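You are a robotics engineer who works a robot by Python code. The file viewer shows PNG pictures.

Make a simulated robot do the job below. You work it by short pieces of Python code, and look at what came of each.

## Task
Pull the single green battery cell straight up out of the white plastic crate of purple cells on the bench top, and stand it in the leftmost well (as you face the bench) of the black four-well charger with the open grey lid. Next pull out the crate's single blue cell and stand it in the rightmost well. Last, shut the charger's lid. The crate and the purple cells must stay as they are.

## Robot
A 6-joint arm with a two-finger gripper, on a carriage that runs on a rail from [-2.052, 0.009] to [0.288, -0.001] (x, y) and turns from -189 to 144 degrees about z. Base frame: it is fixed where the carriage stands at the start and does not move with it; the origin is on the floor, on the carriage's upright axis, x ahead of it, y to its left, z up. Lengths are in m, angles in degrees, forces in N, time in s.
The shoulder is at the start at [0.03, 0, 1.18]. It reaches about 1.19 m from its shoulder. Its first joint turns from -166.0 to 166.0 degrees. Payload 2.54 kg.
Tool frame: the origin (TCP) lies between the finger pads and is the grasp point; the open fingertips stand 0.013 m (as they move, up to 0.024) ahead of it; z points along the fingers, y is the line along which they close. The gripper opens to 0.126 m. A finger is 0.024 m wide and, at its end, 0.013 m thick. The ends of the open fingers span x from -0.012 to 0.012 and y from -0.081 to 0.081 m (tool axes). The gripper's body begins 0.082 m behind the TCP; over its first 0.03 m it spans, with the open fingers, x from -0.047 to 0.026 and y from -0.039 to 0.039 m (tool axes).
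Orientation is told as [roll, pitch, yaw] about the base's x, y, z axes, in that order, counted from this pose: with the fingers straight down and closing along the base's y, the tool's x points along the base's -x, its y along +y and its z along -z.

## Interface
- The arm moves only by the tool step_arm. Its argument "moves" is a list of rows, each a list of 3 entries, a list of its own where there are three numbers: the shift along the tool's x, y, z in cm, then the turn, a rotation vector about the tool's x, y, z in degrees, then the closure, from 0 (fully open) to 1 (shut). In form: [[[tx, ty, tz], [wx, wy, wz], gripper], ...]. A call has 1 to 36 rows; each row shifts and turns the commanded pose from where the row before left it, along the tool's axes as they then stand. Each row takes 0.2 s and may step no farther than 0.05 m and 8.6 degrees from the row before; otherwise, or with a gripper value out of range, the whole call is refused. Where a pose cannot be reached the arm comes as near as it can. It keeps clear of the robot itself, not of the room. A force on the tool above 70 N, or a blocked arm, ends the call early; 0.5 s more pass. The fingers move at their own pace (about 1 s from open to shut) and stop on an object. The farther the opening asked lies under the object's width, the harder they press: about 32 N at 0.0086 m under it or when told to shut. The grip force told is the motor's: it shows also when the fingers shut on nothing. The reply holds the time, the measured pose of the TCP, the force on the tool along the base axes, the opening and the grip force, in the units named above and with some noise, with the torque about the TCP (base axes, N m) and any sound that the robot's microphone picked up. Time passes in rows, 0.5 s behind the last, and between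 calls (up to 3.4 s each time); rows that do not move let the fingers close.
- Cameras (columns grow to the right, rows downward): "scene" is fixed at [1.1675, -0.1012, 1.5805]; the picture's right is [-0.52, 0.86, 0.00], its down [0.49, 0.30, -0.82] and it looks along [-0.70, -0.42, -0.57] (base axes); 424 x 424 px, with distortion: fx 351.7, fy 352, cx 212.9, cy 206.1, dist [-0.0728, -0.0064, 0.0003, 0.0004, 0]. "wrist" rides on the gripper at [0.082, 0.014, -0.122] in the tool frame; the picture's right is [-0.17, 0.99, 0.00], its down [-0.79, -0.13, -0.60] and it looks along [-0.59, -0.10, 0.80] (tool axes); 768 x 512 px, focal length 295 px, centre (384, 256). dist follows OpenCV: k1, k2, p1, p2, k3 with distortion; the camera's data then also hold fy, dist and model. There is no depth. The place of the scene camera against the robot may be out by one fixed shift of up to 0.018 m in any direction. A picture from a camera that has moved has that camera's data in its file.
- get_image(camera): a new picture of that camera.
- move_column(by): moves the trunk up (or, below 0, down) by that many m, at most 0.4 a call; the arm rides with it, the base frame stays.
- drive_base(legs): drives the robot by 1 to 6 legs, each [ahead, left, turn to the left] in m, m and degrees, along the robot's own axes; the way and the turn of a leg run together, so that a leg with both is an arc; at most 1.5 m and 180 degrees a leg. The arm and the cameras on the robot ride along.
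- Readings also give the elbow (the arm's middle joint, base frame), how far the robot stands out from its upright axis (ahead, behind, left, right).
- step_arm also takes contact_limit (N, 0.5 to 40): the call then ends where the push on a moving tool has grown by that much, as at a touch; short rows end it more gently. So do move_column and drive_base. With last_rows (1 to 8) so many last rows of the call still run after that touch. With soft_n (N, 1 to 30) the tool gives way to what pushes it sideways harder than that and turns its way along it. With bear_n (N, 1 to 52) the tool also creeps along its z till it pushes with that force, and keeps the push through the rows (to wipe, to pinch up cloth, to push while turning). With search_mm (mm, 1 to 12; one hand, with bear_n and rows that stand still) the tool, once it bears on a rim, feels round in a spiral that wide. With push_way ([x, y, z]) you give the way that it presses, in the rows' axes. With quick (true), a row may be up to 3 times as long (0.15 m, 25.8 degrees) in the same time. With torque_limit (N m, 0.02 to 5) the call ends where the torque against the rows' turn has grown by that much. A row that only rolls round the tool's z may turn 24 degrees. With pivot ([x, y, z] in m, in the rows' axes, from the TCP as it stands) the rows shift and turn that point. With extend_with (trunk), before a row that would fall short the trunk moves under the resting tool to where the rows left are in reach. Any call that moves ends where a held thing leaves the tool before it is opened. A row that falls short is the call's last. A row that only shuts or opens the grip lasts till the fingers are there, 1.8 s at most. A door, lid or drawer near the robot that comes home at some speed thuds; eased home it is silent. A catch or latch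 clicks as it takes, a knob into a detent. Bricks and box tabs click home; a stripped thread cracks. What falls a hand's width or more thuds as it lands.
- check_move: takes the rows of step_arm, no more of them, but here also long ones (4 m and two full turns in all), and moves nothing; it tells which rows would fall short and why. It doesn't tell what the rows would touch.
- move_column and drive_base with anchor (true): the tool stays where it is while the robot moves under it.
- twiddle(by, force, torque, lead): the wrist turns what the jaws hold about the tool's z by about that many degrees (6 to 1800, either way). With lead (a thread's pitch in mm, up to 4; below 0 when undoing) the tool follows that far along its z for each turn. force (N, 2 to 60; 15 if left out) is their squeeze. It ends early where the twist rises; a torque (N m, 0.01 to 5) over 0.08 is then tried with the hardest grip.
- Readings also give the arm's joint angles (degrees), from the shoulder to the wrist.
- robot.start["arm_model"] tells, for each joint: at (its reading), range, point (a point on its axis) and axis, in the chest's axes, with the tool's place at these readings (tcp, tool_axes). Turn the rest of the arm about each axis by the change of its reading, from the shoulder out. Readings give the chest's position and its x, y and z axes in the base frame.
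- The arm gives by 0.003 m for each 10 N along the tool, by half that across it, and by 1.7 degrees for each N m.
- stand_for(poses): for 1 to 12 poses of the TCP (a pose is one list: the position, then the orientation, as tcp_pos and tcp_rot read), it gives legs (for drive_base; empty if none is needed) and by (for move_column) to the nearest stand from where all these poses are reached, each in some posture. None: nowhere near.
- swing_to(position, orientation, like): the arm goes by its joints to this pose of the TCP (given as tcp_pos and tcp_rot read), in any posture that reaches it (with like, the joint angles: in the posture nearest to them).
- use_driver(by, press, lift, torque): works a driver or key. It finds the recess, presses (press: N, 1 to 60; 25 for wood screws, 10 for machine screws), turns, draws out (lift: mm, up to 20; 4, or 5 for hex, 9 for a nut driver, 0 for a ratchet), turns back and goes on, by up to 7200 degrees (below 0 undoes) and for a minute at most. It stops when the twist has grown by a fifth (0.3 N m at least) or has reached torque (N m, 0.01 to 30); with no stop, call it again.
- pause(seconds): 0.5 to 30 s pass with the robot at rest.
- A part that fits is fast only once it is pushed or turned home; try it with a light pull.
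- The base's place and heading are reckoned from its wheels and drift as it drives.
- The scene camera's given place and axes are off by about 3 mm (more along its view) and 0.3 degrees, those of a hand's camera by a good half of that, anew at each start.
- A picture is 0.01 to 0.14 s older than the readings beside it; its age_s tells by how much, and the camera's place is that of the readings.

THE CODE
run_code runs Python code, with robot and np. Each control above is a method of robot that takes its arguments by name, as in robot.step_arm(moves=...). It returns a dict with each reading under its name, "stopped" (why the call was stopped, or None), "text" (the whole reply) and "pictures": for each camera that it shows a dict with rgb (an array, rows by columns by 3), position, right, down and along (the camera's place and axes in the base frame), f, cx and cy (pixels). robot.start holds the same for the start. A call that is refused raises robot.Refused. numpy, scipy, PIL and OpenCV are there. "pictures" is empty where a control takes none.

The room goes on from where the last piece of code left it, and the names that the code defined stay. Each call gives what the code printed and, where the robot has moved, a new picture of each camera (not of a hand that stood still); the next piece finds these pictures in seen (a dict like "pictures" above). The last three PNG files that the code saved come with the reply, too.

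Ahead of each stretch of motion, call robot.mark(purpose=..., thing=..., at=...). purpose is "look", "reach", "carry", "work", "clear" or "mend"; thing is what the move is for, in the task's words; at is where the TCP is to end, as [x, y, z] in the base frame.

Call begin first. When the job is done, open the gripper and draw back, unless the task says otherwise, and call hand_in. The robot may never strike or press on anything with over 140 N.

Request:
begin()

```text
The code runs in /workdir/runs/start0.
time: 0.0
tcp_pos: [0.4849, -0.1383, 1.2542]
tcp_rot: [0.1, 0.0, 0.0]
ft_force: [0.3, 0.7, 0.6]
ft_torque: [0.01, -0.01, -0.01]
gripper_width: 0.1249
finger_force: 0.1
joint angles: [16.9, -1.7, 0.0, 109.3, 0.0, 90.0, -16.9]
elbow: [0.0188, 0.0035, 1.627]
trunk travel left (down, up): [-0.4, 0.09]
robot x, y, heading: [-0.0011, 0.0027, 0.2]
stands out: [0.533, 2.282, 0.304, 0.238]
chest position: [0.0006, -0.0006, 1.1799]
chest axes: [[1.0, 0.0, 0.0], [0.0, 1.0, 0.0], [0.0, 0.0, 1.0]]
at 0 s; pictures: scene, wrist
```

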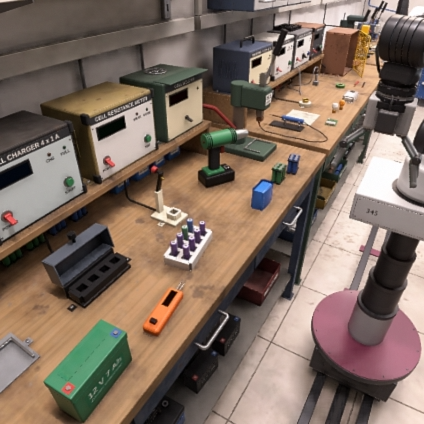

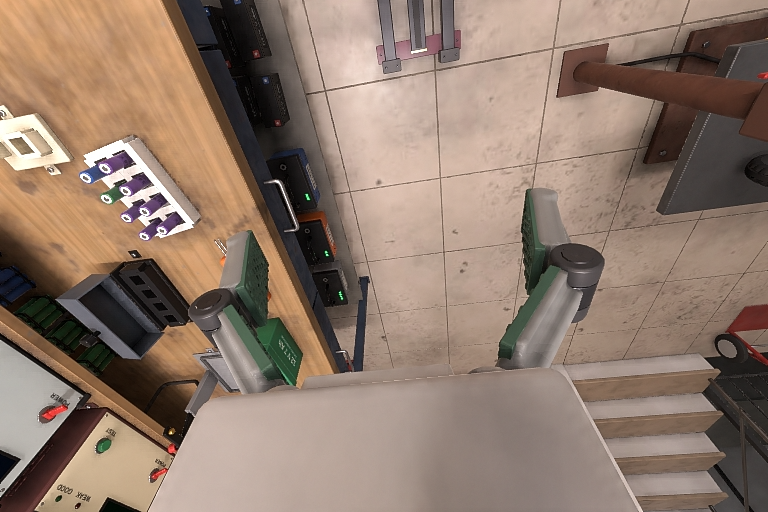

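```python
import pprint
from PIL import Image
s=robot.start
for k,v in s.items():
    if k not in('pictures',): print(k, v)
for c,p in s['pictures'].items():
    print(c,{k:(v if k!='rgb' else v.shape) for k,v in p.items()})
def crop(rgb,box,sc,name):
    im=Image.fromarray(rgb).crop(box); im=im.resize((int(im.width*sc),int(im.height*sc)),Image.BICUBIC); im.save(name); 
crop(s['pictures']['scene']['rgb'],(20,160,260,350),4.5,'a.png')
crop(s['pictures']['wrist']['rgb'],(30,110,260,370),4,'b.png')
```

```text
stopped None
text time: 0.0
tcp_pos: [0.4849, -0.1383, 1.2542]
tcp_rot: [0.1, 0.0, 0.0]
ft_force: [0.3, 0.7, 0.6]
ft_torque: [0.01, -0.01, -0.01]
gripper_width: 0.1249
finger_force: 0.1
joint angles: [16.9, -1.7, 0.0, 109.3, 0.0, 90.0, -16.9]
elbow: [0.0188, 0.0035, 1.627]
trunk travel left (down, up): [-0.4, 0.09]
robot x, y, heading: [-0.0011, 0.0027, 0.2]
stands out: [0.533, 2.282, 0.304, 0.238]
chest position: [0.0006, -0.0006, 1.1799]
chest axes: [[1.0, 0.0, 0.0], [0.0, 1.0, 0.0], [0.0, 0.0, 1.0]]
time 0.0
tcp_pos [0.4849, -0.1383, 1.2542]
tcp_rot [0.1, 0.0, 0.0]
ft_force [0.3, 0.7, 0.6]
ft_torque [0.01, -0.01, -0.01]
gripper_width 0.1249
finger_force 0.1
joint angles [16.9, -1.7, 0.0, 109.3, 0.0, 90.0, -16.9]
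elbow [0.0188, 0.0035, 1.627]
trunk travel left (down, up) [-0.4, 0.09]
robot x, y, heading [-0.0011, 0.0027, 0.2]
stands out [0.533, 2.282, 0.304, 0.238]
chest position [0.0006, -0.0006, 1.1799]
chest axes [[1.0, 0.0, 0.0], [0.0, 1.0, 0.0], [0.0, 0.0, 1.0]]
arm_model {'at': [16.87, -1.69, 0.0, 109.26, -0.01, 90.0, -16.87], 'range': [[-164.0, 164.0], [-52.0, 84.0], [0.0, 0.0], [28.0, 167.0], [-164.0, 164.0], [-115.0, 115.0], [-172.0, 172.0]], 'point': [[0.03, 0.0, -0.178], [0.03, 0.0, 0.0], [0.0262, 0.0011, 0.1341], [0.0174, 0.0038, 0.447], [0.3903, -0.1092, 0.3108], [0.486, -0.1383, 0.3108], [0.486, -0.1383, 0.2458]], 'axis': [[0.0, 0.0, -1.0], [0.0, 0.0, 0.0], [0.0, 0.0, 0.0], [0.0, 0.0, 0.0], [0.957, -0.2902, 0.0], [0.2902, 0.957, -0.0001], [0.0, -0.0001, -1.0]], 'slides': [False, False, False, False, False, False, False], 'tcp': [0.486, -0.1383, 0.0751], 'tool_axes': [[-1.0, 0.0, 0.0], [0.0, 1.0, -0.0001], [0.0, -0.0001, -1.0]]}
scene {'position': array([ 1.1675, -0.1012,  1.5805]), 'right': array([-0.5176,  0.8556,  0.    ]), 'down': array([ 0.4911,  0.2971, -0.8189]), 'along': array([-0.7007, -0.4239, -0.5739]), 'f': 351.7, 'cx': 212.9, 'cy': 206.1, 'fy': 352.0, 'dist': array([-0.0728, -0.0064,  0.0003,  0.0004,  0.    ]), 'model': 'radial', 'age_s': 0.038, 'rgb': (424, 424, 3)}
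wrist {'position': array([ 0.4048, -0.1256,  1.3768]), 'right': array([1.665e-01, 9.861e-01, 6.000e-04]), 'down': array([ 0.7907, -0.1339,  0.5974]), 'along': array([ 0.5892, -0.0991, -0.8019]), 'f': 294.8, 'cx': 384.0, 'cy': 256.0, 'age_s': 0.023, 'rgb': (512, 768, 3)}
at 0 s; pictures: a.png, b.png
```

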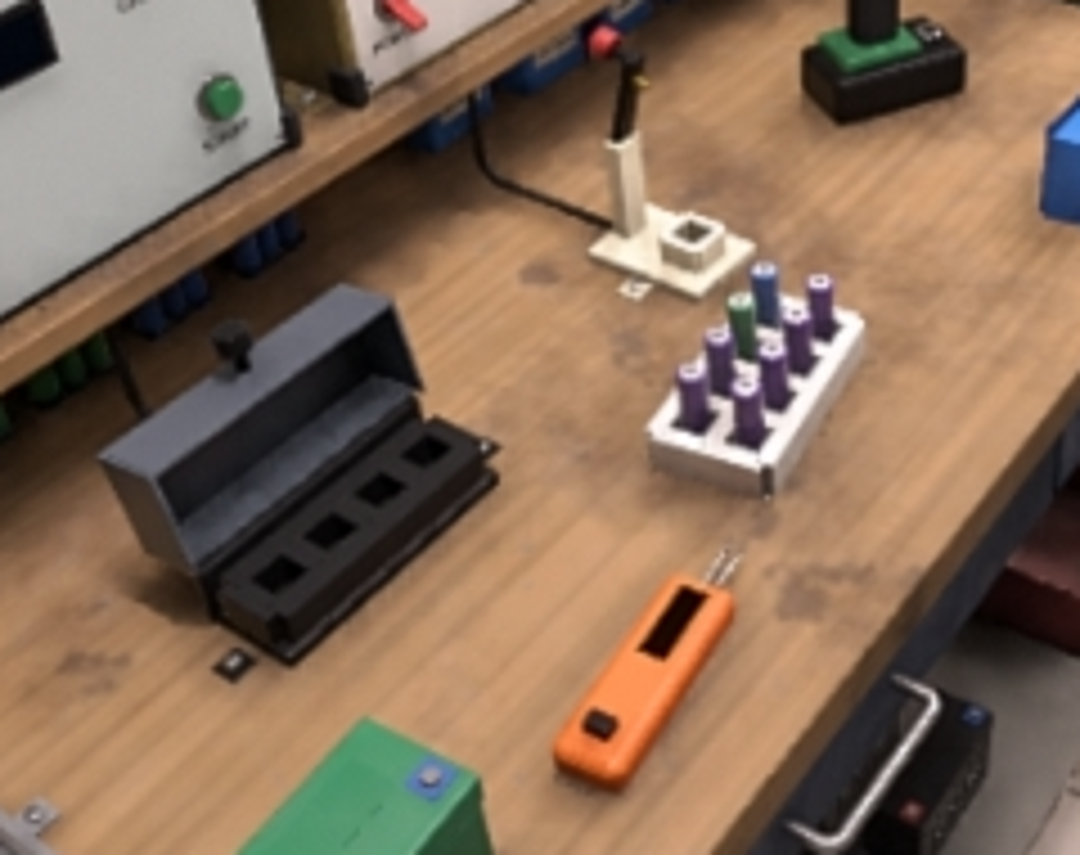

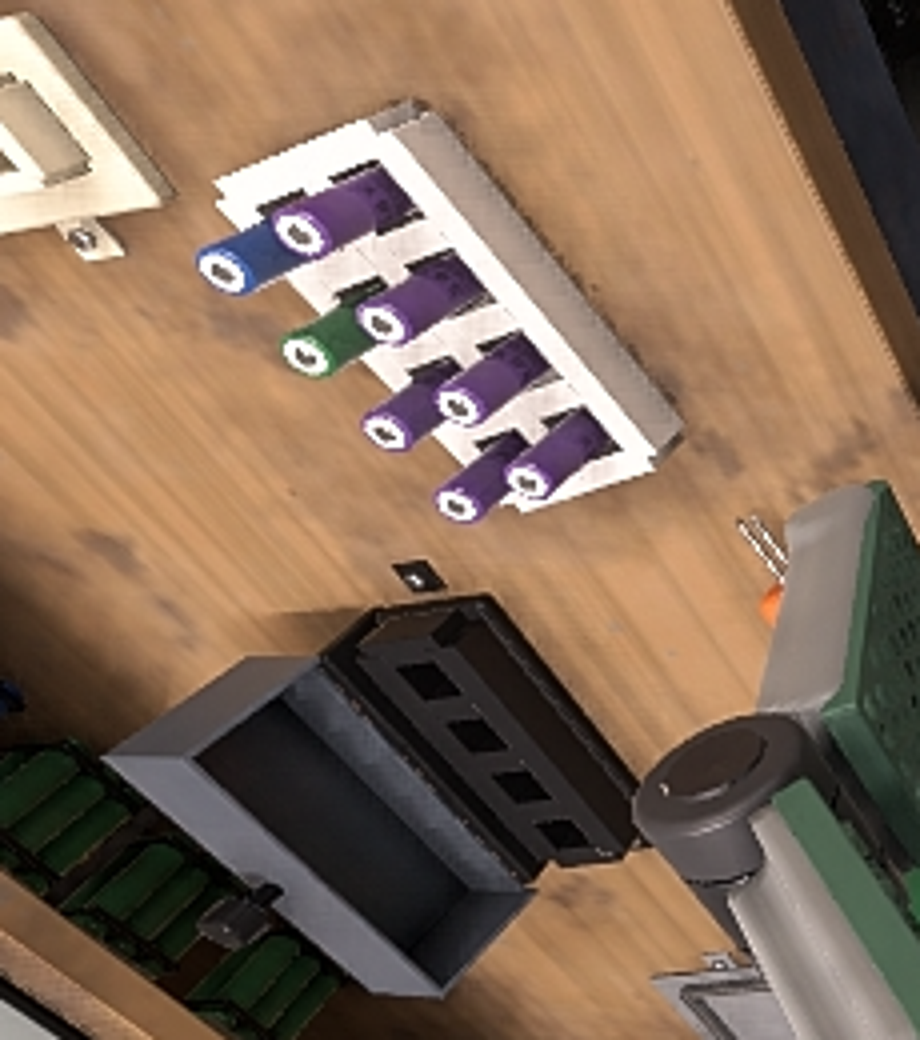

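```python
import cv2
from scipy.spatial.transform import Rotation as Rot
np.set_printoptions(precision=4,suppress=True)
def ray(p,u,v):
    K=np.array([[p['f'],0,p['cx']],[0,p.get('fy',p['f']),p['cy']],[0,0,1.]])
    if 'dist' in p:
        x,y=cv2.undistortPoints(np.array([[[u,v]]],float),K,np.array(p['dist']))[0,0]
    else: x,y=(u-p['cx'])/p['f'],(v-p['cy'])/p['f']
    d=x*np.array(p['right'])+y*np.array(p['down'])+np.array(p['along'])
    return np.array(p['position']),d/np.linalg.norm(d)
def proj(p,P):
    P=np.atleast_2d(P)-np.array(p['position'])
    X=np.c_[P@p['right'],P@p['down'],P@p['along']]
    K=np.array([[p['f'],0,p['cx']],[0,p.get('fy',p['f']),p['cy']],[0,0,1.]])
    return cv2.projectPoints(X,np.zeros(3),np.zeros(3),K,np.array(p.get('dist',np.zeros(5)),float))[0][:,0]
def tri(obs):
    A=np.zeros((3,3));b=np.zeros(3)
    rs=[ray(*o) for o in obs]
    for o,d in rs:
        M=np.eye(3)-np.outer(d,d);A+=M;b+=M@o
    X=np.linalg.solve(A,b)
    return X,[round(float(np.linalg.norm(np.cross(X-o,d))),4) for o,d in rs]
def onz(p,u,v,z):
    o,d=ray(p,u,v);return o+d*(z-o[2])/d[2]
S0=s['pictures']['scene'];W0=s['pictures']['wrist']
def sc(x,y): return (S0,20+x/4.5-.5,160+y/4.5-.5)
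def wr(x,y): return (W0,30+x/4-.5,110+y/4-.5)
pts={'blue':((765,270),(222,271)),'green':((740,301),(305,356)),'p3':((719,335),(385,431)),'p4':((692,371),(457,505)),
'q1':((820,281),(299,232)),'q2':((797,314),(381,323)),'q3':((773,348),(457,405)),'q4':((746,385),(527,482)),
'wR':((428,450),(427,681)),'w3':((380,489),(477,736)),'w2':((332,529),(521,787)),'wL':((279,573),(562,833)),
'knob':((231,338),(232,922)),'lidR':((342,284),(105,757)),'lidL':((99,459),(442,996)),'lidRf':((392,304),(192,760)),'lidLf':((160,481),(441,986)),
'screwR':((485,446),(417,578)),'screwW':((634,288),(82,238))}
for k,(a,b) in pts.items(): print(k,*tri([sc(*a),wr(*b)]))
```

```text
blue [ 0.4965 -0.5888  0.9552] [0.0019, 0.0019]
green [ 0.5322 -0.5836  0.9553] [0.0016, 0.0016]
p3 [ 0.567  -0.5752  0.9555] [0.0017, 0.0017]
p4 [ 0.6037 -0.5689  0.956 ] [0.0017, 0.0017]
q1 [ 0.4881 -0.5511  0.9549] [0.0013, 0.0013]
q2 [ 0.5247 -0.545   0.9555] [0.0016, 0.0016]
q3 [ 0.5609 -0.5387  0.9562] [0.0014, 0.0014]
q4 [ 0.5981 -0.5329  0.9566] [0.0013, 0.0013]
wR [ 0.7136 -0.6882  0.9216] [0.0024, 0.0024]
w3 [ 0.7531 -0.6885  0.9216] [0.0019, 0.0019]
w2 [ 0.7913 -0.688   0.9225] [0.002, 0.002]
wL [ 0.8302 -0.6894  0.9214] [0.002, 0.002]
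knob [ 0.7716 -0.7636  1.017 ] [0.0022, 0.0022]
lidR [ 0.6824 -0.7747  0.9922] [0.0022, 0.0022]
lidL [ 0.8719 -0.7505  0.9993] [0.0077, 0.0077]
lidRf [ 0.6859 -0.7269  0.9987] [0.0023, 0.0023]
lidLf [ 0.8574 -0.7274  0.9973] [0.0036, 0.0036]
screwR [ 0.6711 -0.6866  0.8907] [0.0018, 0.0018]
screwW [ 0.4887 -0.7112  0.8865] [0.0025, 0.0025]
at 0 s; pictures: none, as the robot has not moved
```

```python
poses=[[0.532,-0.584,0.945,0,0,-35],[0.4965,-0.589,0.945,0,0,-35],[0.83,-0.689,0.945,0,0,-90],[0.83,-0.689,1.05,0,0,-90],[0.714,-0.688,0.945,0,0,-90],[0.772,-0.764,1.02,0,0,-90],[0.772,-0.8,1.05,0,0,-90]]
try:
    r=robot.stand_for(poses=poses);print(r)
except Exception as e: print(e)
crop(S0['rgb'],(0,0,424,424),2.5,'a.png')
crop(W0['rgb'],(0,230,260,512),4,'b.png')
crop(S0['rgb'],(30,210,150,320),9,'c.png')
```

```text
{'stopped': None, 'text': 'legs: [[0.2915, -0.0013, 0.0], [0.0, 0.0, -60.0]]\nby: 0.0', 'legs': [[0.2915, -0.0013, 0.0], [0.0, 0.0, -60.0]], 'by': 0.0, 'pictures': {}}
at 0 s; pictures: scene, wrist, a.png, b.png, c.png
```

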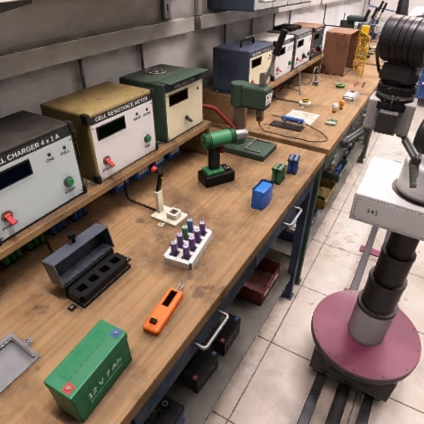

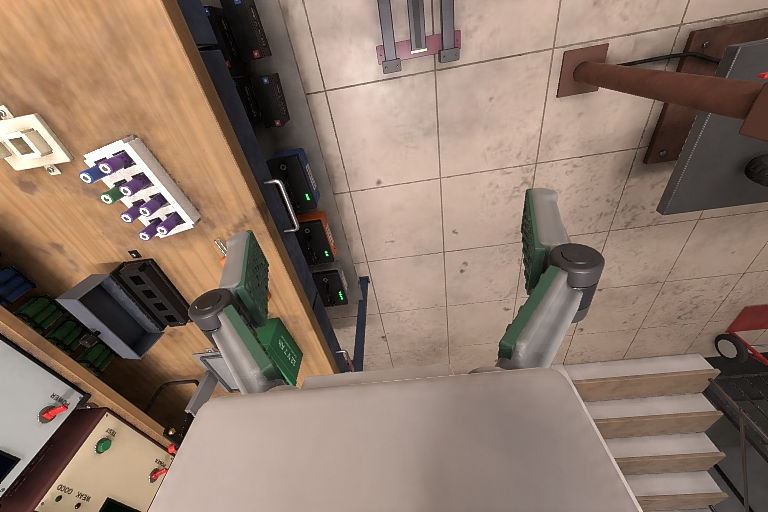

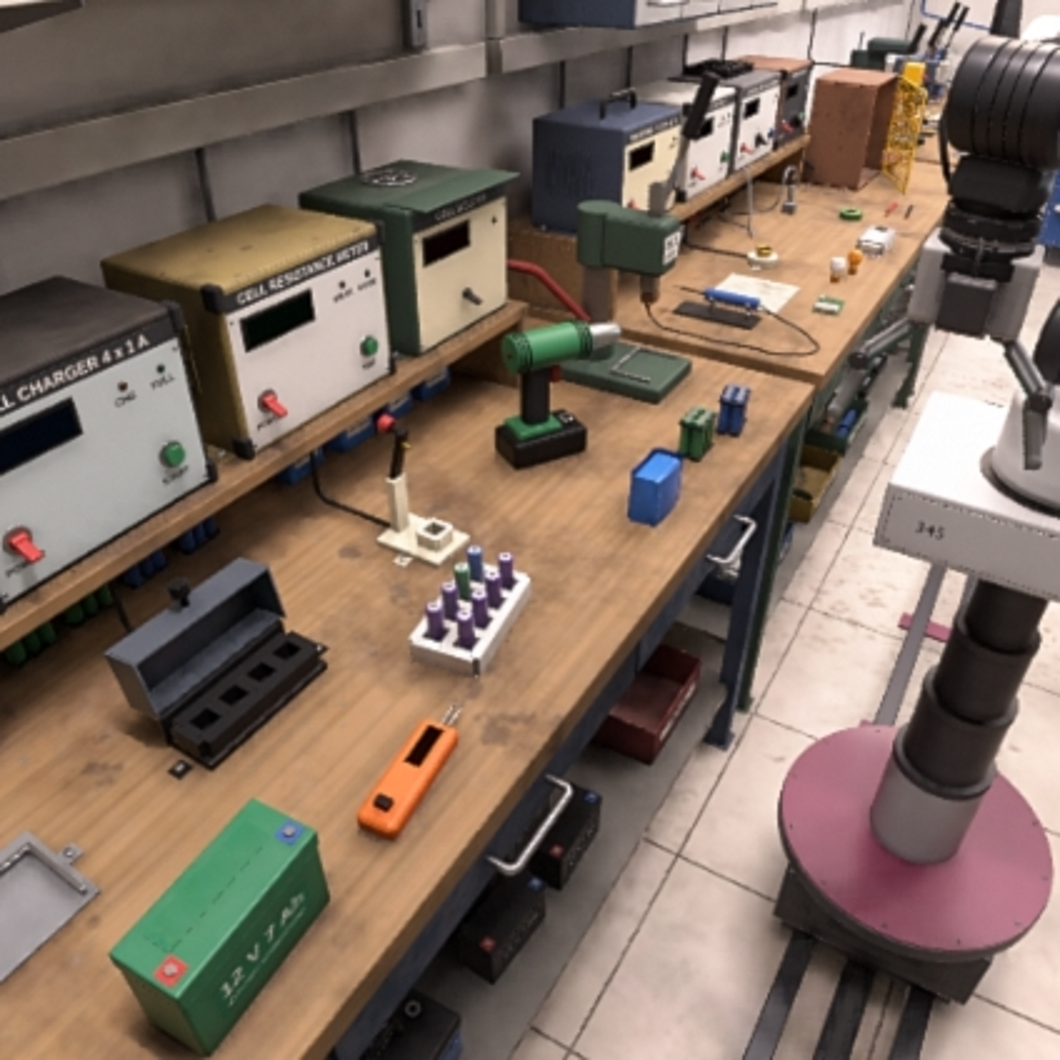

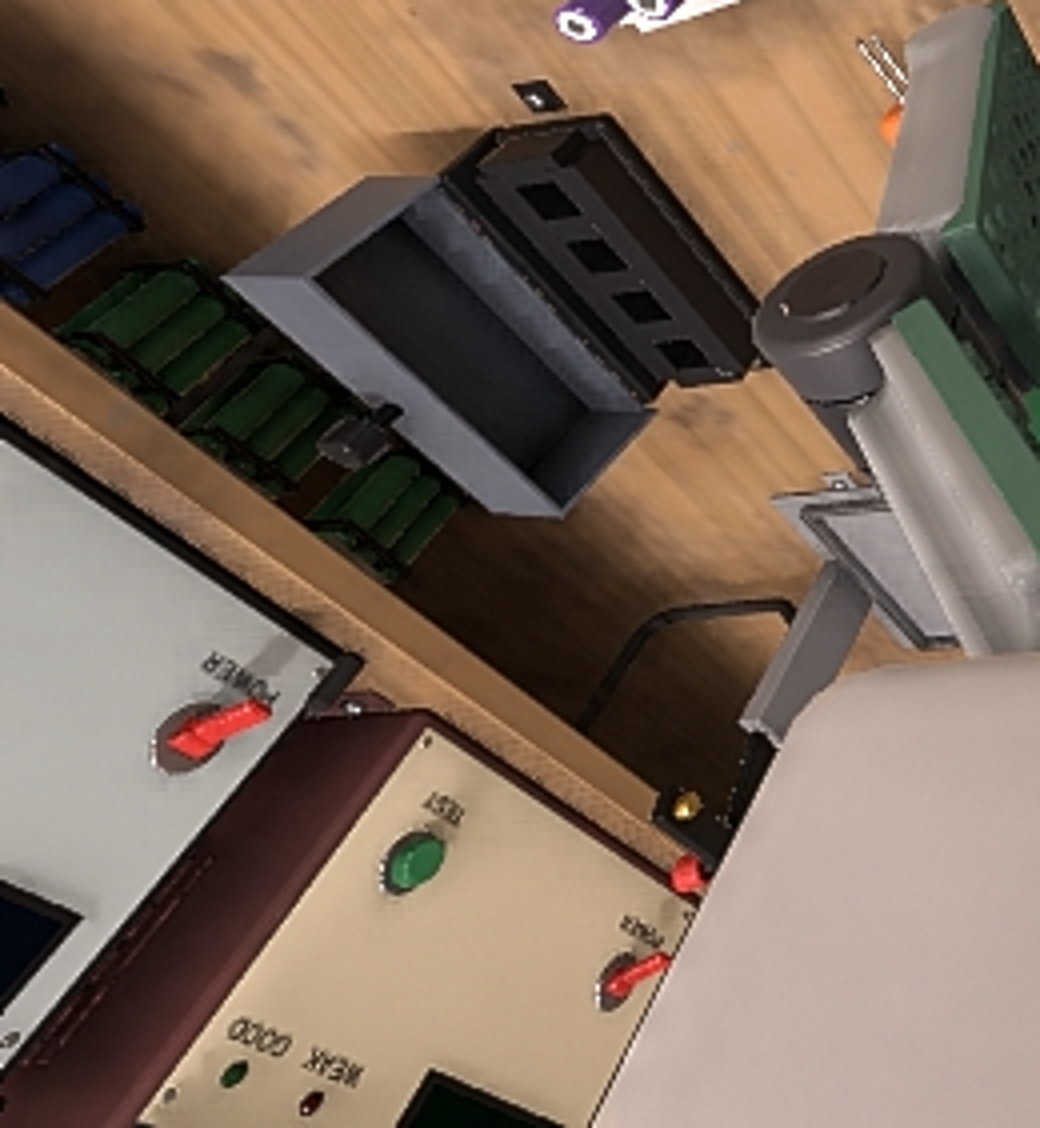

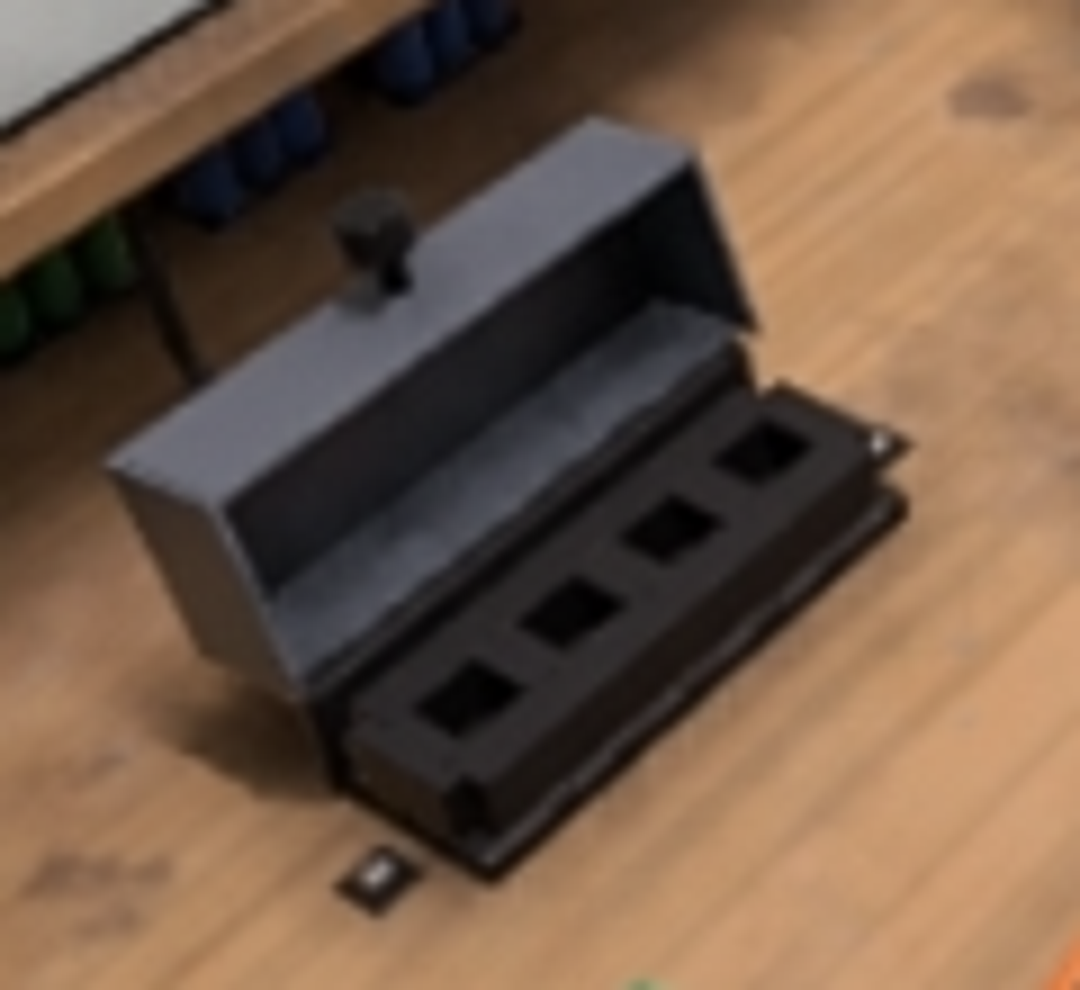

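```python
def sc2(x,y): return (S0,x/2.5-.5,y/2.5-.5)
def wr2(x,y): return (W0,x/4-.5,230+y/4-.5)
def sc3(x,y): return (S0,30+x/9-.5,210+y/9-.5)
print('power tip',*tri([sc2(35,557),wr2(265,712)]))
print('power base',*tri([sc2(18,541),wr2(188,738)]))
for k,a,b in [('lidRtopback',(592,118),(222,277)),('lidRtopfront',(693,151),(316,280)),('lidLtopback',(105,466),(497,515)),('lidLtopfront',(218,511),(561,518)),('hingeR',(759,330),(443,178)),('hingeL',(303,700),(656,409)),('knobtop',(368,208),(340,443)),('knobbase',(397,285),(393,410)),('plateRfront',(905,505),(610,117)),('screwR',(880,442),(537,98))]:
    print(k,*tri([sc3(*a),wr2(*b)]))
# shelf edge: plane intersection
def plane(o1,o2):
    o,d1=ray(*o1);_,d2=ray(*o2);n=np.cross(d1,d2);return n/np.linalg.norm(n),o
def line(a1,a2,b1,b2,x):
    n1,o1=plane(a1,a2);n2,o2=plane(b1,b2)
    return np.linalg.solve(np.array([n1,n2,[1,0,0]]),np.array([n1@o1,n2@o2,x]))
print('shelf top edge',line(sc2(0,628),sc2(290,458),wr2(0,365),wr2(640,850),0.8))
print('lever top if y=-0.71',[ (lambda o,d:o+d*(y-o[1])/d[1])(*ray(*sc2(385,423))) for y in(-0.72,-0.75,-0.78)])
print('battery',onz(*sc2(252,800),0.98),onz(*sc2(316,830),0.98),onz(*sc2(205,1055),0.886))
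print('bench edge',onz(*sc2(330,1050),0.886),onz(*sc2(815,390),0.886))
```

```text
power tip [ 0.868  -0.8242  1.0945] [0.0014, 0.0014]
power base [ 0.8658 -0.8513  1.1037] [0.0036, 0.0036]
lidRtopback [ 0.6823 -0.776   0.992 ] [0.0025, 0.0025]
lidRtopfront [ 0.6859 -0.7262  0.9999] [0.0007, 0.0007]
lidLtopback [ 0.8632 -0.7732  0.9943] [0.0028, 0.0028]
lidLtopfront [ 0.8611 -0.726   1.002 ] [0.004, 0.004]
hingeR [ 0.6842 -0.7162  0.9331] [0.0012, 0.0012]
hingeL [ 0.8609 -0.7182  0.9323] [0.0025, 0.0025]
knobtop [ 0.7692 -0.7668  1.0196] [0.0014, 0.0014]
knobbase [ 0.7724 -0.7587  0.998 ] [0.0023, 0.0023]
plateRfront [ 0.6888 -0.6595  0.8905] [0.0007, 0.0007]
screwR [ 0.6711 -0.6866  0.8907] [0.0018, 0.0018]
shelf top edge [ 0.8    -0.7908  1.0653]
lever top if y=-0.71 [array([ 0.4819, -0.72  ,  1.0791]), array([ 0.4487, -0.75  ,  1.0548]), array([ 0.4155, -0.78  ,  1.0305])]
battery [ 0.9025 -0.5328  0.98  ] [ 0.896 -0.468  0.98 ] [ 1.0506 -0.4608  0.886 ]
bench edge [ 0.9961 -0.3838  0.886 ] [-0.2658 -0.3921  0.886 ]
at 0 s; pictures: none, as the robot has not moved
```

```python
R0=np.diag([-1.,1,-1])
def Rm(rpy): return Rot.from_euler('xyz',rpy,degrees=True).as_matrix()@R0
def rpy_of(R): return Rot.from_matrix(R@R0.T).as_euler('xyz',degrees=True)
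last=dict(s); views=[]
def show(r):
    global last
    last=r
    print({k:r.get(k) for k in('stopped','tcp_pos','tcp_rot','ft_force','ft_torque','gripper_width','finger_force','joint angles')})
    for l in r['text'].split('\n'):
        if 'sound' in l.lower() or 'heard' in l.lower() or 'mean' in l.lower(): print(l)
robot.mark(purpose='reach',thing='green battery cell',at=[0.532,-0.584,0.952])
r=robot.drive_base(legs=[[0.275,0,0]]);show(r);print(r['text'])
```

```text
{'stopped': None, 'tcp_pos': [0.7558, -0.1431, 1.2547], 'tcp_rot': [0.0, 0.1, -0.4], 'ft_force': [-0.3, -0.4, 0.1], 'ft_torque': [-0.01, -0.04, 0.02], 'gripper_width': 0.1249, 'finger_force': 0.2, 'joint angles': [16.9, -1.7, 0.0, 109.3, 0.0, 90.0, -16.9]}
time: 2.3
tcp_pos: [0.7558, -0.1431, 1.2547]
tcp_rot: [0.0, 0.1, -0.4]
ft_force: [-0.3, -0.4, 0.1]
ft_torque: [-0.01, -0.04, 0.02]
gripper_width: 0.1249
finger_force: 0.2
joint angles: [16.9, -1.7, 0.0, 109.3, 0.0, 90.0, -16.9]
elbow: [0.2882, 0.0041, 1.6264]
trunk travel left (down, up): [-0.4, 0.09]
robot x, y, heading: [0.2709, -0.0017, -0.1]
stands out: [0.533, 2.553, 0.304, 0.238]
chest position: [0.2702, -0.0014, 1.1795]
chest axes: [[1.0, -0.0074, 0.0001], [0.0074, 1.0, -0.0001], [-0.0001, 0.0001, 1.0]]
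at 2 s; pictures: scene, wrist
```

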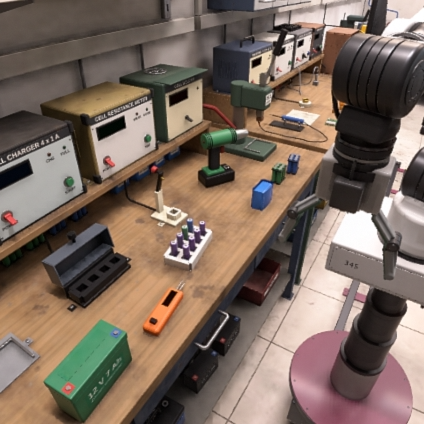

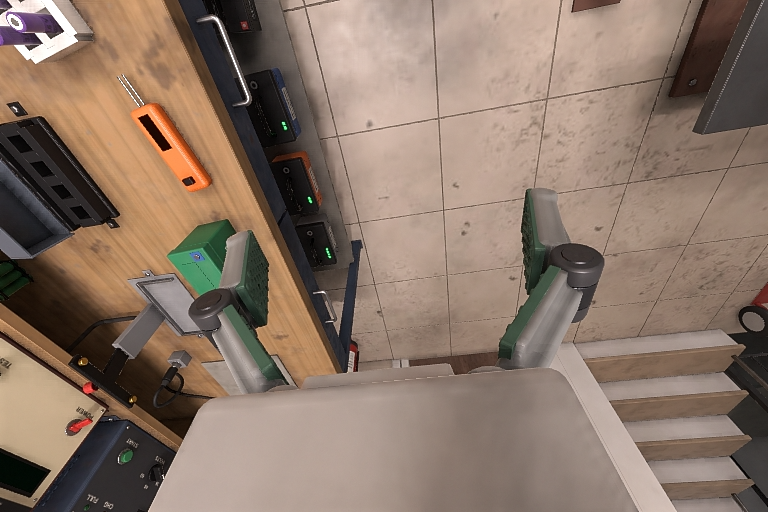

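```python
from scipy.spatial.transform import Slerp
from scipy.interpolate import CubicSpline, PchipInterpolator
W1=seen['wrist'];S1=seen['scene']
grip=0.0
def cur(): return np.array(last['tcp_pos'],float),Rm(last['tcp_rot'])
def rows_from(poses,gs,start=None):
    p,R=start if start is not None else cur();rows=[]
    for (q,Q),g in zip(poses,gs):
        t=R.T@(q-p)*100;w=Rot.from_matrix(R.T@Q).as_rotvec(degrees=True)
        rows.append([[float(x) for x in t],[float(x) for x in w],float(np.clip(g,0,1))]);p,R=q,Q
    return rows
def ease(n,a=0.3):
    t=(np.arange(n)+.5)/n
    v=np.minimum(1,np.minimum(t/a,(1-t)/a));v=0.12+0.88*(0.5-0.5*np.cos(np.pi*v))
    return np.cumsum(v)/v.sum()
def line_to(p1,rpy,n,g1=None,start=None):
    p0,Ra=start if start is not None else cur();Rb=Rm(rpy) if np.shape(rpy)==(3,) else rpy
    sl=Slerp([0,1],Rot.from_matrix([Ra,Rb]));e=np.clip(ease(n),0,1)
    poses=[(p0+(np.array(p1)-p0)*u,sl(u).as_matrix()) for u in e]
    g1=grip if g1 is None else g1
    return poses,[grip+(g1-grip)*u for u in e]
def bez(P,u):
    P=[np.array(x,float) for x in P]
    while len(P)>1:P=[a+(b-a)*u for a,b in zip(P[:-1],P[1:])]
    return P[0]
def curve_to(ctrl,rpy,n,g1=None,start=None,rot=(0,1)):
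    p0,Ra=start if start is not None else cur();Rb=Rm(rpy) if np.shape(rpy)==(3,) else rpy
    sl=Slerp([0,1],Rot.from_matrix([Ra,Rb]));e=np.clip(ease(n),0,1)
    us=np.linspace(0,1,400);C=np.array([bez([p0]+list(ctrl),u) for u in us]);L=np.r_[0,np.cumsum(np.linalg.norm(np.diff(C,axis=0),axis=1))];L/=L[-1]
    poses=[(np.array([np.interp(u,L,C[:,i]) for i in range(3)]),sl(np.clip((u-rot[0])/(rot[1]-rot[0]),0,1)).as_matrix()) for u in e]
    g1=grip if g1 is None else g1
    return poses,[grip+(g1-grip)*u for u in e]
def go(poses,gs,start=None,**kw):
    global grip,cmd
    rows=rows_from(poses,gs,start)
    r=robot.step_arm(moves=rows,**kw);grip=rows[-1][2];cmd=poses[-1];show(r);return r
poses,gs=curve_to([[0.56,-0.53,1.2],[0.532,-0.584,1.045]],[0,0,-35],16,0.70)
rows=rows_from(poses,gs);print(max(np.linalg.norm(x[0]) for x in rows))
c=robot.check_move(moves=rows);print(c['text'])
```

```text
4.732678082963665
would fall short: row 5, 6, 7, 8 (row 5: the arm would meet the robot's body; short by 0.029 m and 2.0 degrees; another posture of the arm reaches the last pose; with extend_with the robot looks for a place from which the rows are in reach)
at 2 s; pictures: scene, wrist
```

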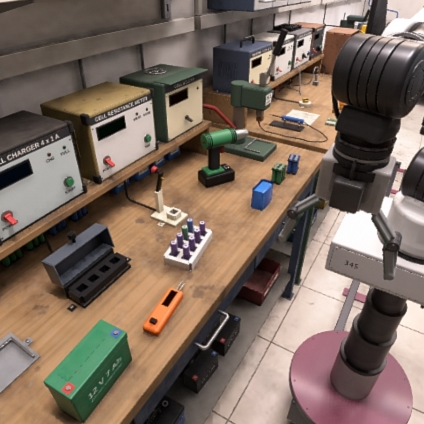

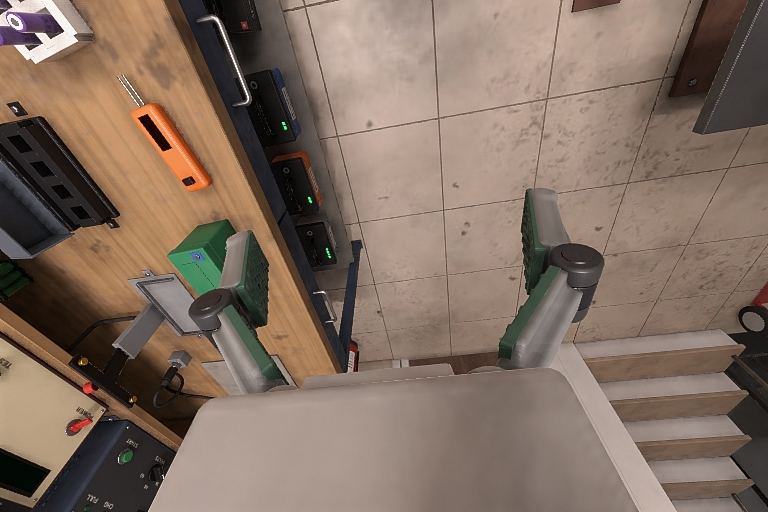

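```python
for ctrl in ([[0.66,-0.50,1.2],[0.532,-0.584,1.045]],[[0.72,-0.50,1.2],[0.532,-0.584,1.045]],[[0.72,-0.40,1.2],[0.56,-0.58,1.16],[0.532,-0.584,1.045]]):
    poses,gs=curve_to(ctrl,[0,0,-35],17,0.70)
    rows=rows_from(poses,gs);print(max(np.linalg.norm(x[0]) for x in rows))
    print(robot.check_move(moves=rows)['text'])
# whole job reach
P=[([0.70,-0.45,1.2],-25),([0.532,-0.584,1.045],-35),([0.532,-0.584,0.95],-35),([0.532,-0.584,1.03],-35),([0.83,-0.689,1.03],-90),([0.83,-0.689,0.95],-90),([0.83,-0.689,1.03],-90),([0.4965,-0.589,1.0],-80),([0.4965,-0.589,0.95],-80),([0.714,-0.688,1.03],-90),([0.714,-0.688,0.95],-90)]
print(robot.check_move(moves=rows_from([(np.array(p),Rm([0,0,y])) for p,y in P],[0.7]*len(P)))['text'])
```

```text
4.435606110556969
every row is in reach
4.518163706247113
every row is in reach
4.537414144395828
every row is in reach
every row is in reach
at 2 s; pictures: scene, wrist
```

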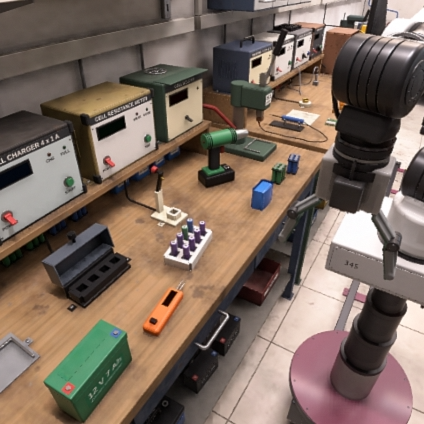

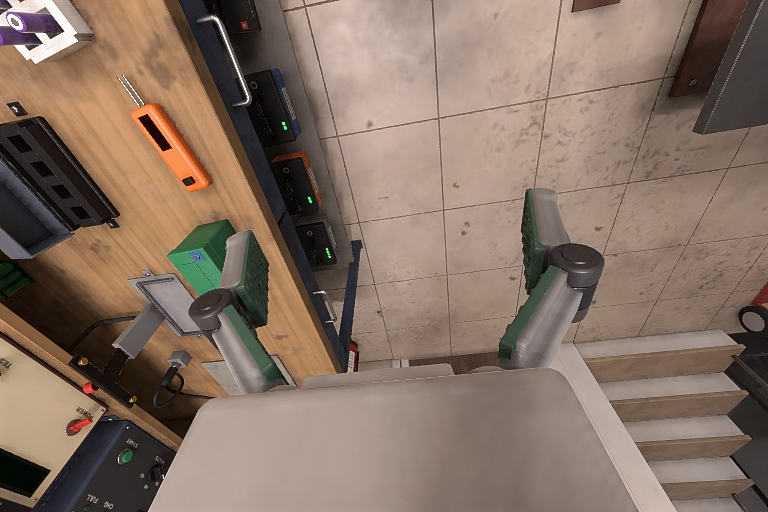

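```python
poses,gs=curve_to([[0.70,-0.46,1.23],[0.56,-0.565,1.09]],[0,0,-35],16,0.70)
r=go(poses,gs)
```

```text
{'stopped': None, 'tcp_pos': [0.5608, -0.5652, 1.0891], 'tcp_rot': [0.0, 0.0, -35.1], 'ft_force': [0.3, 0.1, -0.2], 'ft_torque': [-0.01, 0.02, -0.03], 'gripper_width': 0.0362, 'finger_force': 0.1, 'joint angles': [64.9, 26.1, 0.0, 128.4, 0.1, 90.0, -30.2]}
at 6 s; pictures: scene, wrist
```

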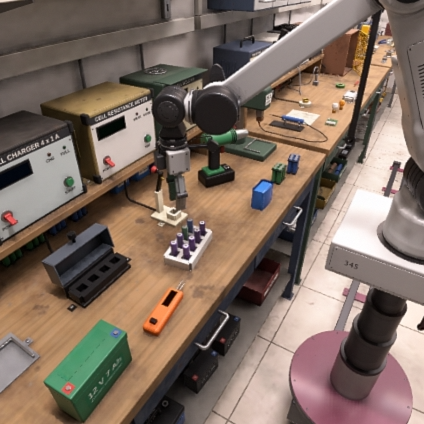

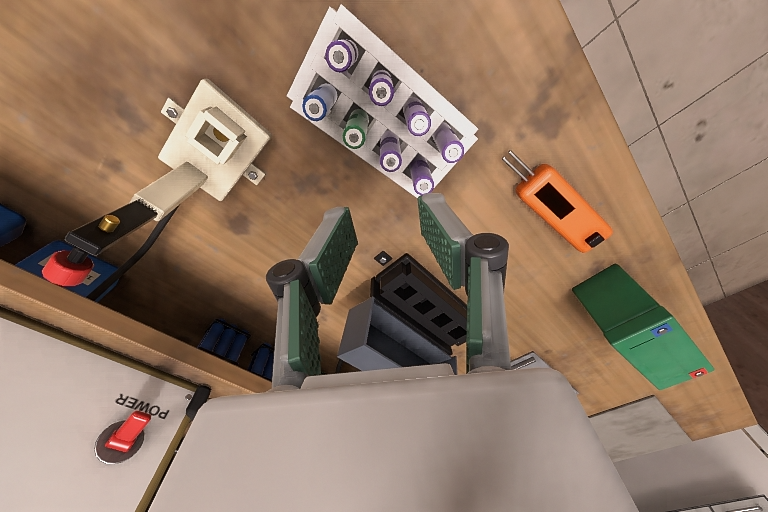

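```python
W2=seen['wrist'];S2=seen['scene'];L2=dict(last)
print({k:v for k,v in W2.items() if k!='rgb'})
crop(W2['rgb'],(280,0,490,210),5,'a.png')
crop(W2['rgb'],(250,180,520,400),4,'b.png')
```

```text
{'position': array([ 0.501 , -0.5081,  1.2105]), 'right': array([0.7038, 0.7104, 0.0001]), 'down': array([ 0.5694, -0.5642,  0.598 ]), 'along': array([ 0.4249, -0.4207, -0.8015]), 'f': 294.8, 'cx': 384.0, 'cy': 256.0, 'age_s': 0.046}
at 6 s; pictures: a.png, b.png
```

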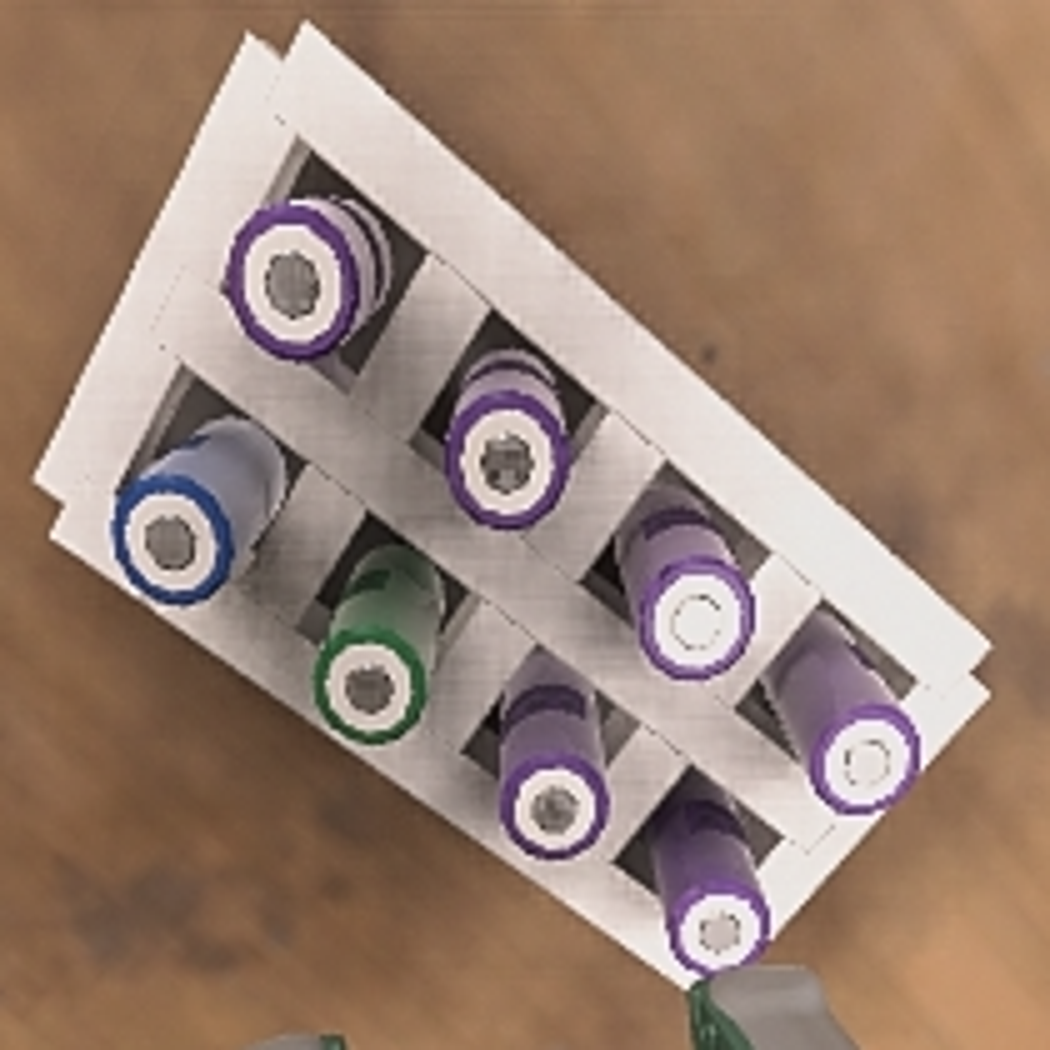

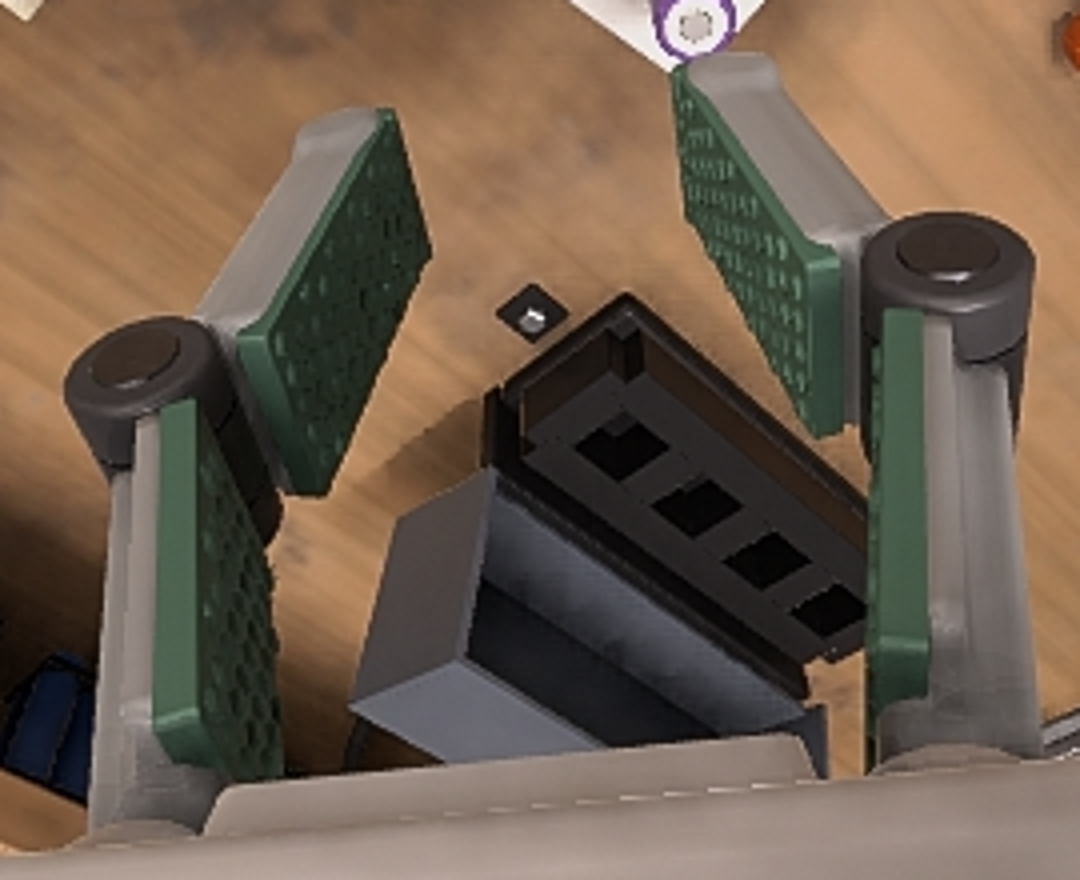

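```python
def w2(x,y): return (W2,280+x/5-.5,y/5-.5)
def w2b(x,y): return (W2,250+x/4-.5,180+y/4-.5)
c2={'blue':(172,540),'green':(370,686),'p3':(554,806),'p4':(719,931),'q1':(293,282),'q2':(507,461),'q3':(696,620),'q4':(865,761)}
for k,v in c2.items():
    print(k,onz(*w2(*v),0.955),*tri([w2(*v),wr(*pts[k][1])]),*tri([w2(*v),sc(*pts[k][0])]))
# diameters
for k,(a,b) in {'green':((313,680),(427,690)),'q2':((444,458),(570,464))}.items(): print(k,np.linalg.norm(onz(*w2(*a),0.955)-onz(*w2(*b),0.955)))
for k,v in {'wR':(622,446),'w3':(697,507),'w2':(767,562),'wL':(831,611)}.items():
    print(k,onz(*w2b(*v),0.9215),*tri([w2b(*v),wr(*pts[k][1])]))
print([onz(*w2b(*v),0.9215) for v in[(575,447),(625,410),(670,446),(620,484)]])
def totool(P,L): return Rm(L['tcp_rot']).T@(P-np.array(L['tcp_pos']))
def toolray(o,L):
    p,d=ray(*o);R=Rm(L['tcp_rot']);return R.T@(p-np.array(L['tcp_pos'])),R.T@d
def onx(o,L,x):
    p,d=toolray(o,L);return p+d*(x-p[0])/d[0]
print('L tip near',onx(w2b(393,110),L2,0.012),'far',onx(w2b(432,255),L2,-0.012),'outer',onx(w2b(298,135),L2,0.012))
print('R tip near',onx(w2b(672,72),L2,0.012),'far',onx(w2b(686,218),L2,-0.012),'outer',onx(w2b(775,60),L2,0.012))
print('L pad top near',onx(w2b(268,335),L2,0.012),'far',onx(w2b(327,493),L2,-0.012))
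print('R pad top near',onx(w2b(806,262),L2,0.012),'far',onx(w2b(812,435),L2,-0.012))
print('knuckle',onx(w2b(135,355),L2,0.013),onx(w2b(65,385),L2,0.012),onx(w2b(948,247),L2,0.013),onx(w2b(1035,265),L2,0.012))
```

```text
blue [ 0.4942 -0.5789  0.955 ] [ 0.4939 -0.5749  0.97  ] [0.0007, 0.0007] [ 0.4959 -0.5832  0.9536] [0.0042, 0.0042]
green [ 0.5308 -0.5732  0.955 ] [ 0.5283 -0.5694  0.9704] [0.0007, 0.0007] [ 0.5326 -0.5773  0.9548] [0.0043, 0.0043]
p3 [ 0.5667 -0.5654  0.955 ] [ 0.5622 -0.5621  0.9701] [0.0006, 0.0006] [ 0.5683 -0.5688  0.9557] [0.0038, 0.0038]
p4 [ 0.6046 -0.5599  0.955 ] [ 0.598  -0.5569  0.9698] [0.0006, 0.0006] [ 0.6055 -0.5626  0.9568] [0.0032, 0.0032]
q1 [ 0.4859 -0.5395  0.955 ] [ 0.486  -0.538   0.9695] [0.0008, 0.0008] [ 0.4886 -0.5439  0.9562] [0.0052, 0.0052]
q2 [ 0.5236 -0.5337  0.955 ] [ 0.5214 -0.5323  0.9703] [0.0008, 0.0008] [ 0.5257 -0.5377  0.9567] [0.0047, 0.0047]
q3 [ 0.5611 -0.528   0.955 ] [ 0.5567 -0.527   0.9701] [0.0008, 0.0008] [ 0.5625 -0.5316  0.9579] [0.0043, 0.0043]
q4 [ 0.5986 -0.5222  0.955 ] [ 0.5923 -0.5214  0.9703] [0.0004, 0.0004] [ 0.5995 -0.5259  0.9583] [0.0043, 0.0043]
green 0.0188979264446712
q2 0.019258430317811572
wR [ 0.7157 -0.681   0.9215] [ 0.7027 -0.6706  0.9389] [0.0001, 0.0001]
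w3 [ 0.7558 -0.6821  0.9215] [ 0.7424 -0.6729  0.9366] [0.0001, 0.0001]
w2 [ 0.7958 -0.6825  0.9215] [ 0.7798 -0.673   0.9371] [0.0001, 0.0001]
wL [ 0.8348 -0.6824  0.9215] [ 0.8164 -0.6728  0.9373] [0.0001, 0.0001]
[array([ 0.7049, -0.6925,  0.9215]), array([ 0.7044, -0.6695,  0.9215]), array([ 0.727 , -0.6696,  0.9215]), array([ 0.7285, -0.6936,  0.9215])]
L tip near [ 0.012  -0.0194  0.0222] far [-0.012  -0.0194  0.0222] outer [ 0.012  -0.0321  0.0191]
R tip near [0.012  0.0183 0.0207] far [-0.012   0.0181  0.0224] outer [0.012  0.0316 0.0196]
L pad top near [ 0.012  -0.0279 -0.0252] far [-0.012  -0.0284 -0.0247]
R pad top near [ 0.012   0.0274 -0.0253] far [-0.012   0.0274 -0.0249]
knuckle [ 0.013  -0.0415 -0.0269] [ 0.012  -0.0488 -0.0291] [ 0.013   0.0406 -0.0274] [ 0.012   0.0477 -0.0307]
at 6 s; pictures: none, as the robot has not moved
```

```python
poses,gs=curve_to([[0.533,-0.5695,1.06],[0.5285,-0.570,1.015]],[0,0,-35],6,0.745)
r=go(poses,gs)
```

```text
{'stopped': None, 'tcp_pos': [0.528, -0.5708, 1.0168], 'tcp_rot': [0.0, -0.2, -35.0], 'ft_force': [0.4, -0.4, 0.7], 'ft_torque': [0.0, -0.02, 0.0], 'gripper_width': 0.0306, 'finger_force': 0.1, 'joint angles': [67.9, 31.9, 0.0, 138.1, 0.1, 89.8, -33.3]}
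at 8 s; pictures: scene, wrist
```

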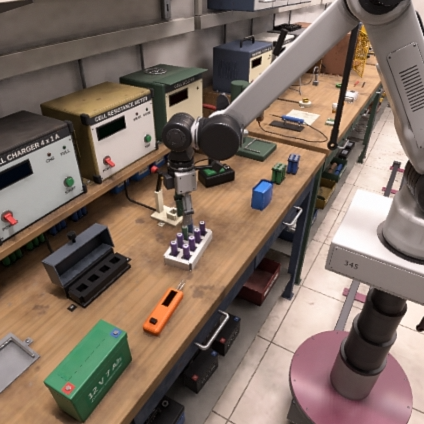

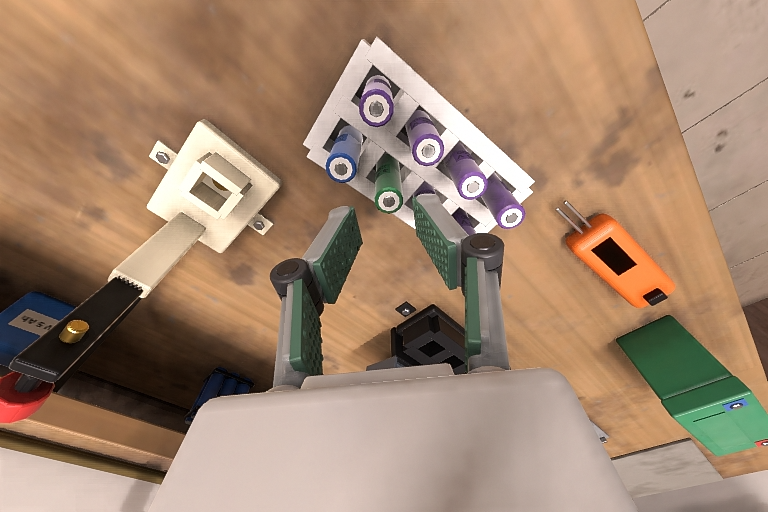

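```python
W3=seen['wrist'];S3=seen['scene'];L3=dict(last)
print({k:v for k,v in W3.items() if k!='rgb'})
crop(W3['rgb'],(295,30,545,260),4.5,'a.png')
crop(W3['rgb'],(260,180,520,400),4,'b.png')
```

```text
{'position': array([ 0.4692, -0.5129,  1.1368]), 'right': array([0.7013, 0.7129, 0.0002]), 'down': array([ 0.5698, -0.5608,  0.6006]), 'along': array([ 0.4284, -0.421 , -0.7995]), 'f': 294.8, 'cx': 384.0, 'cy': 256.0, 'age_s': 0.028}
at 8 s; pictures: a.png, b.png
```

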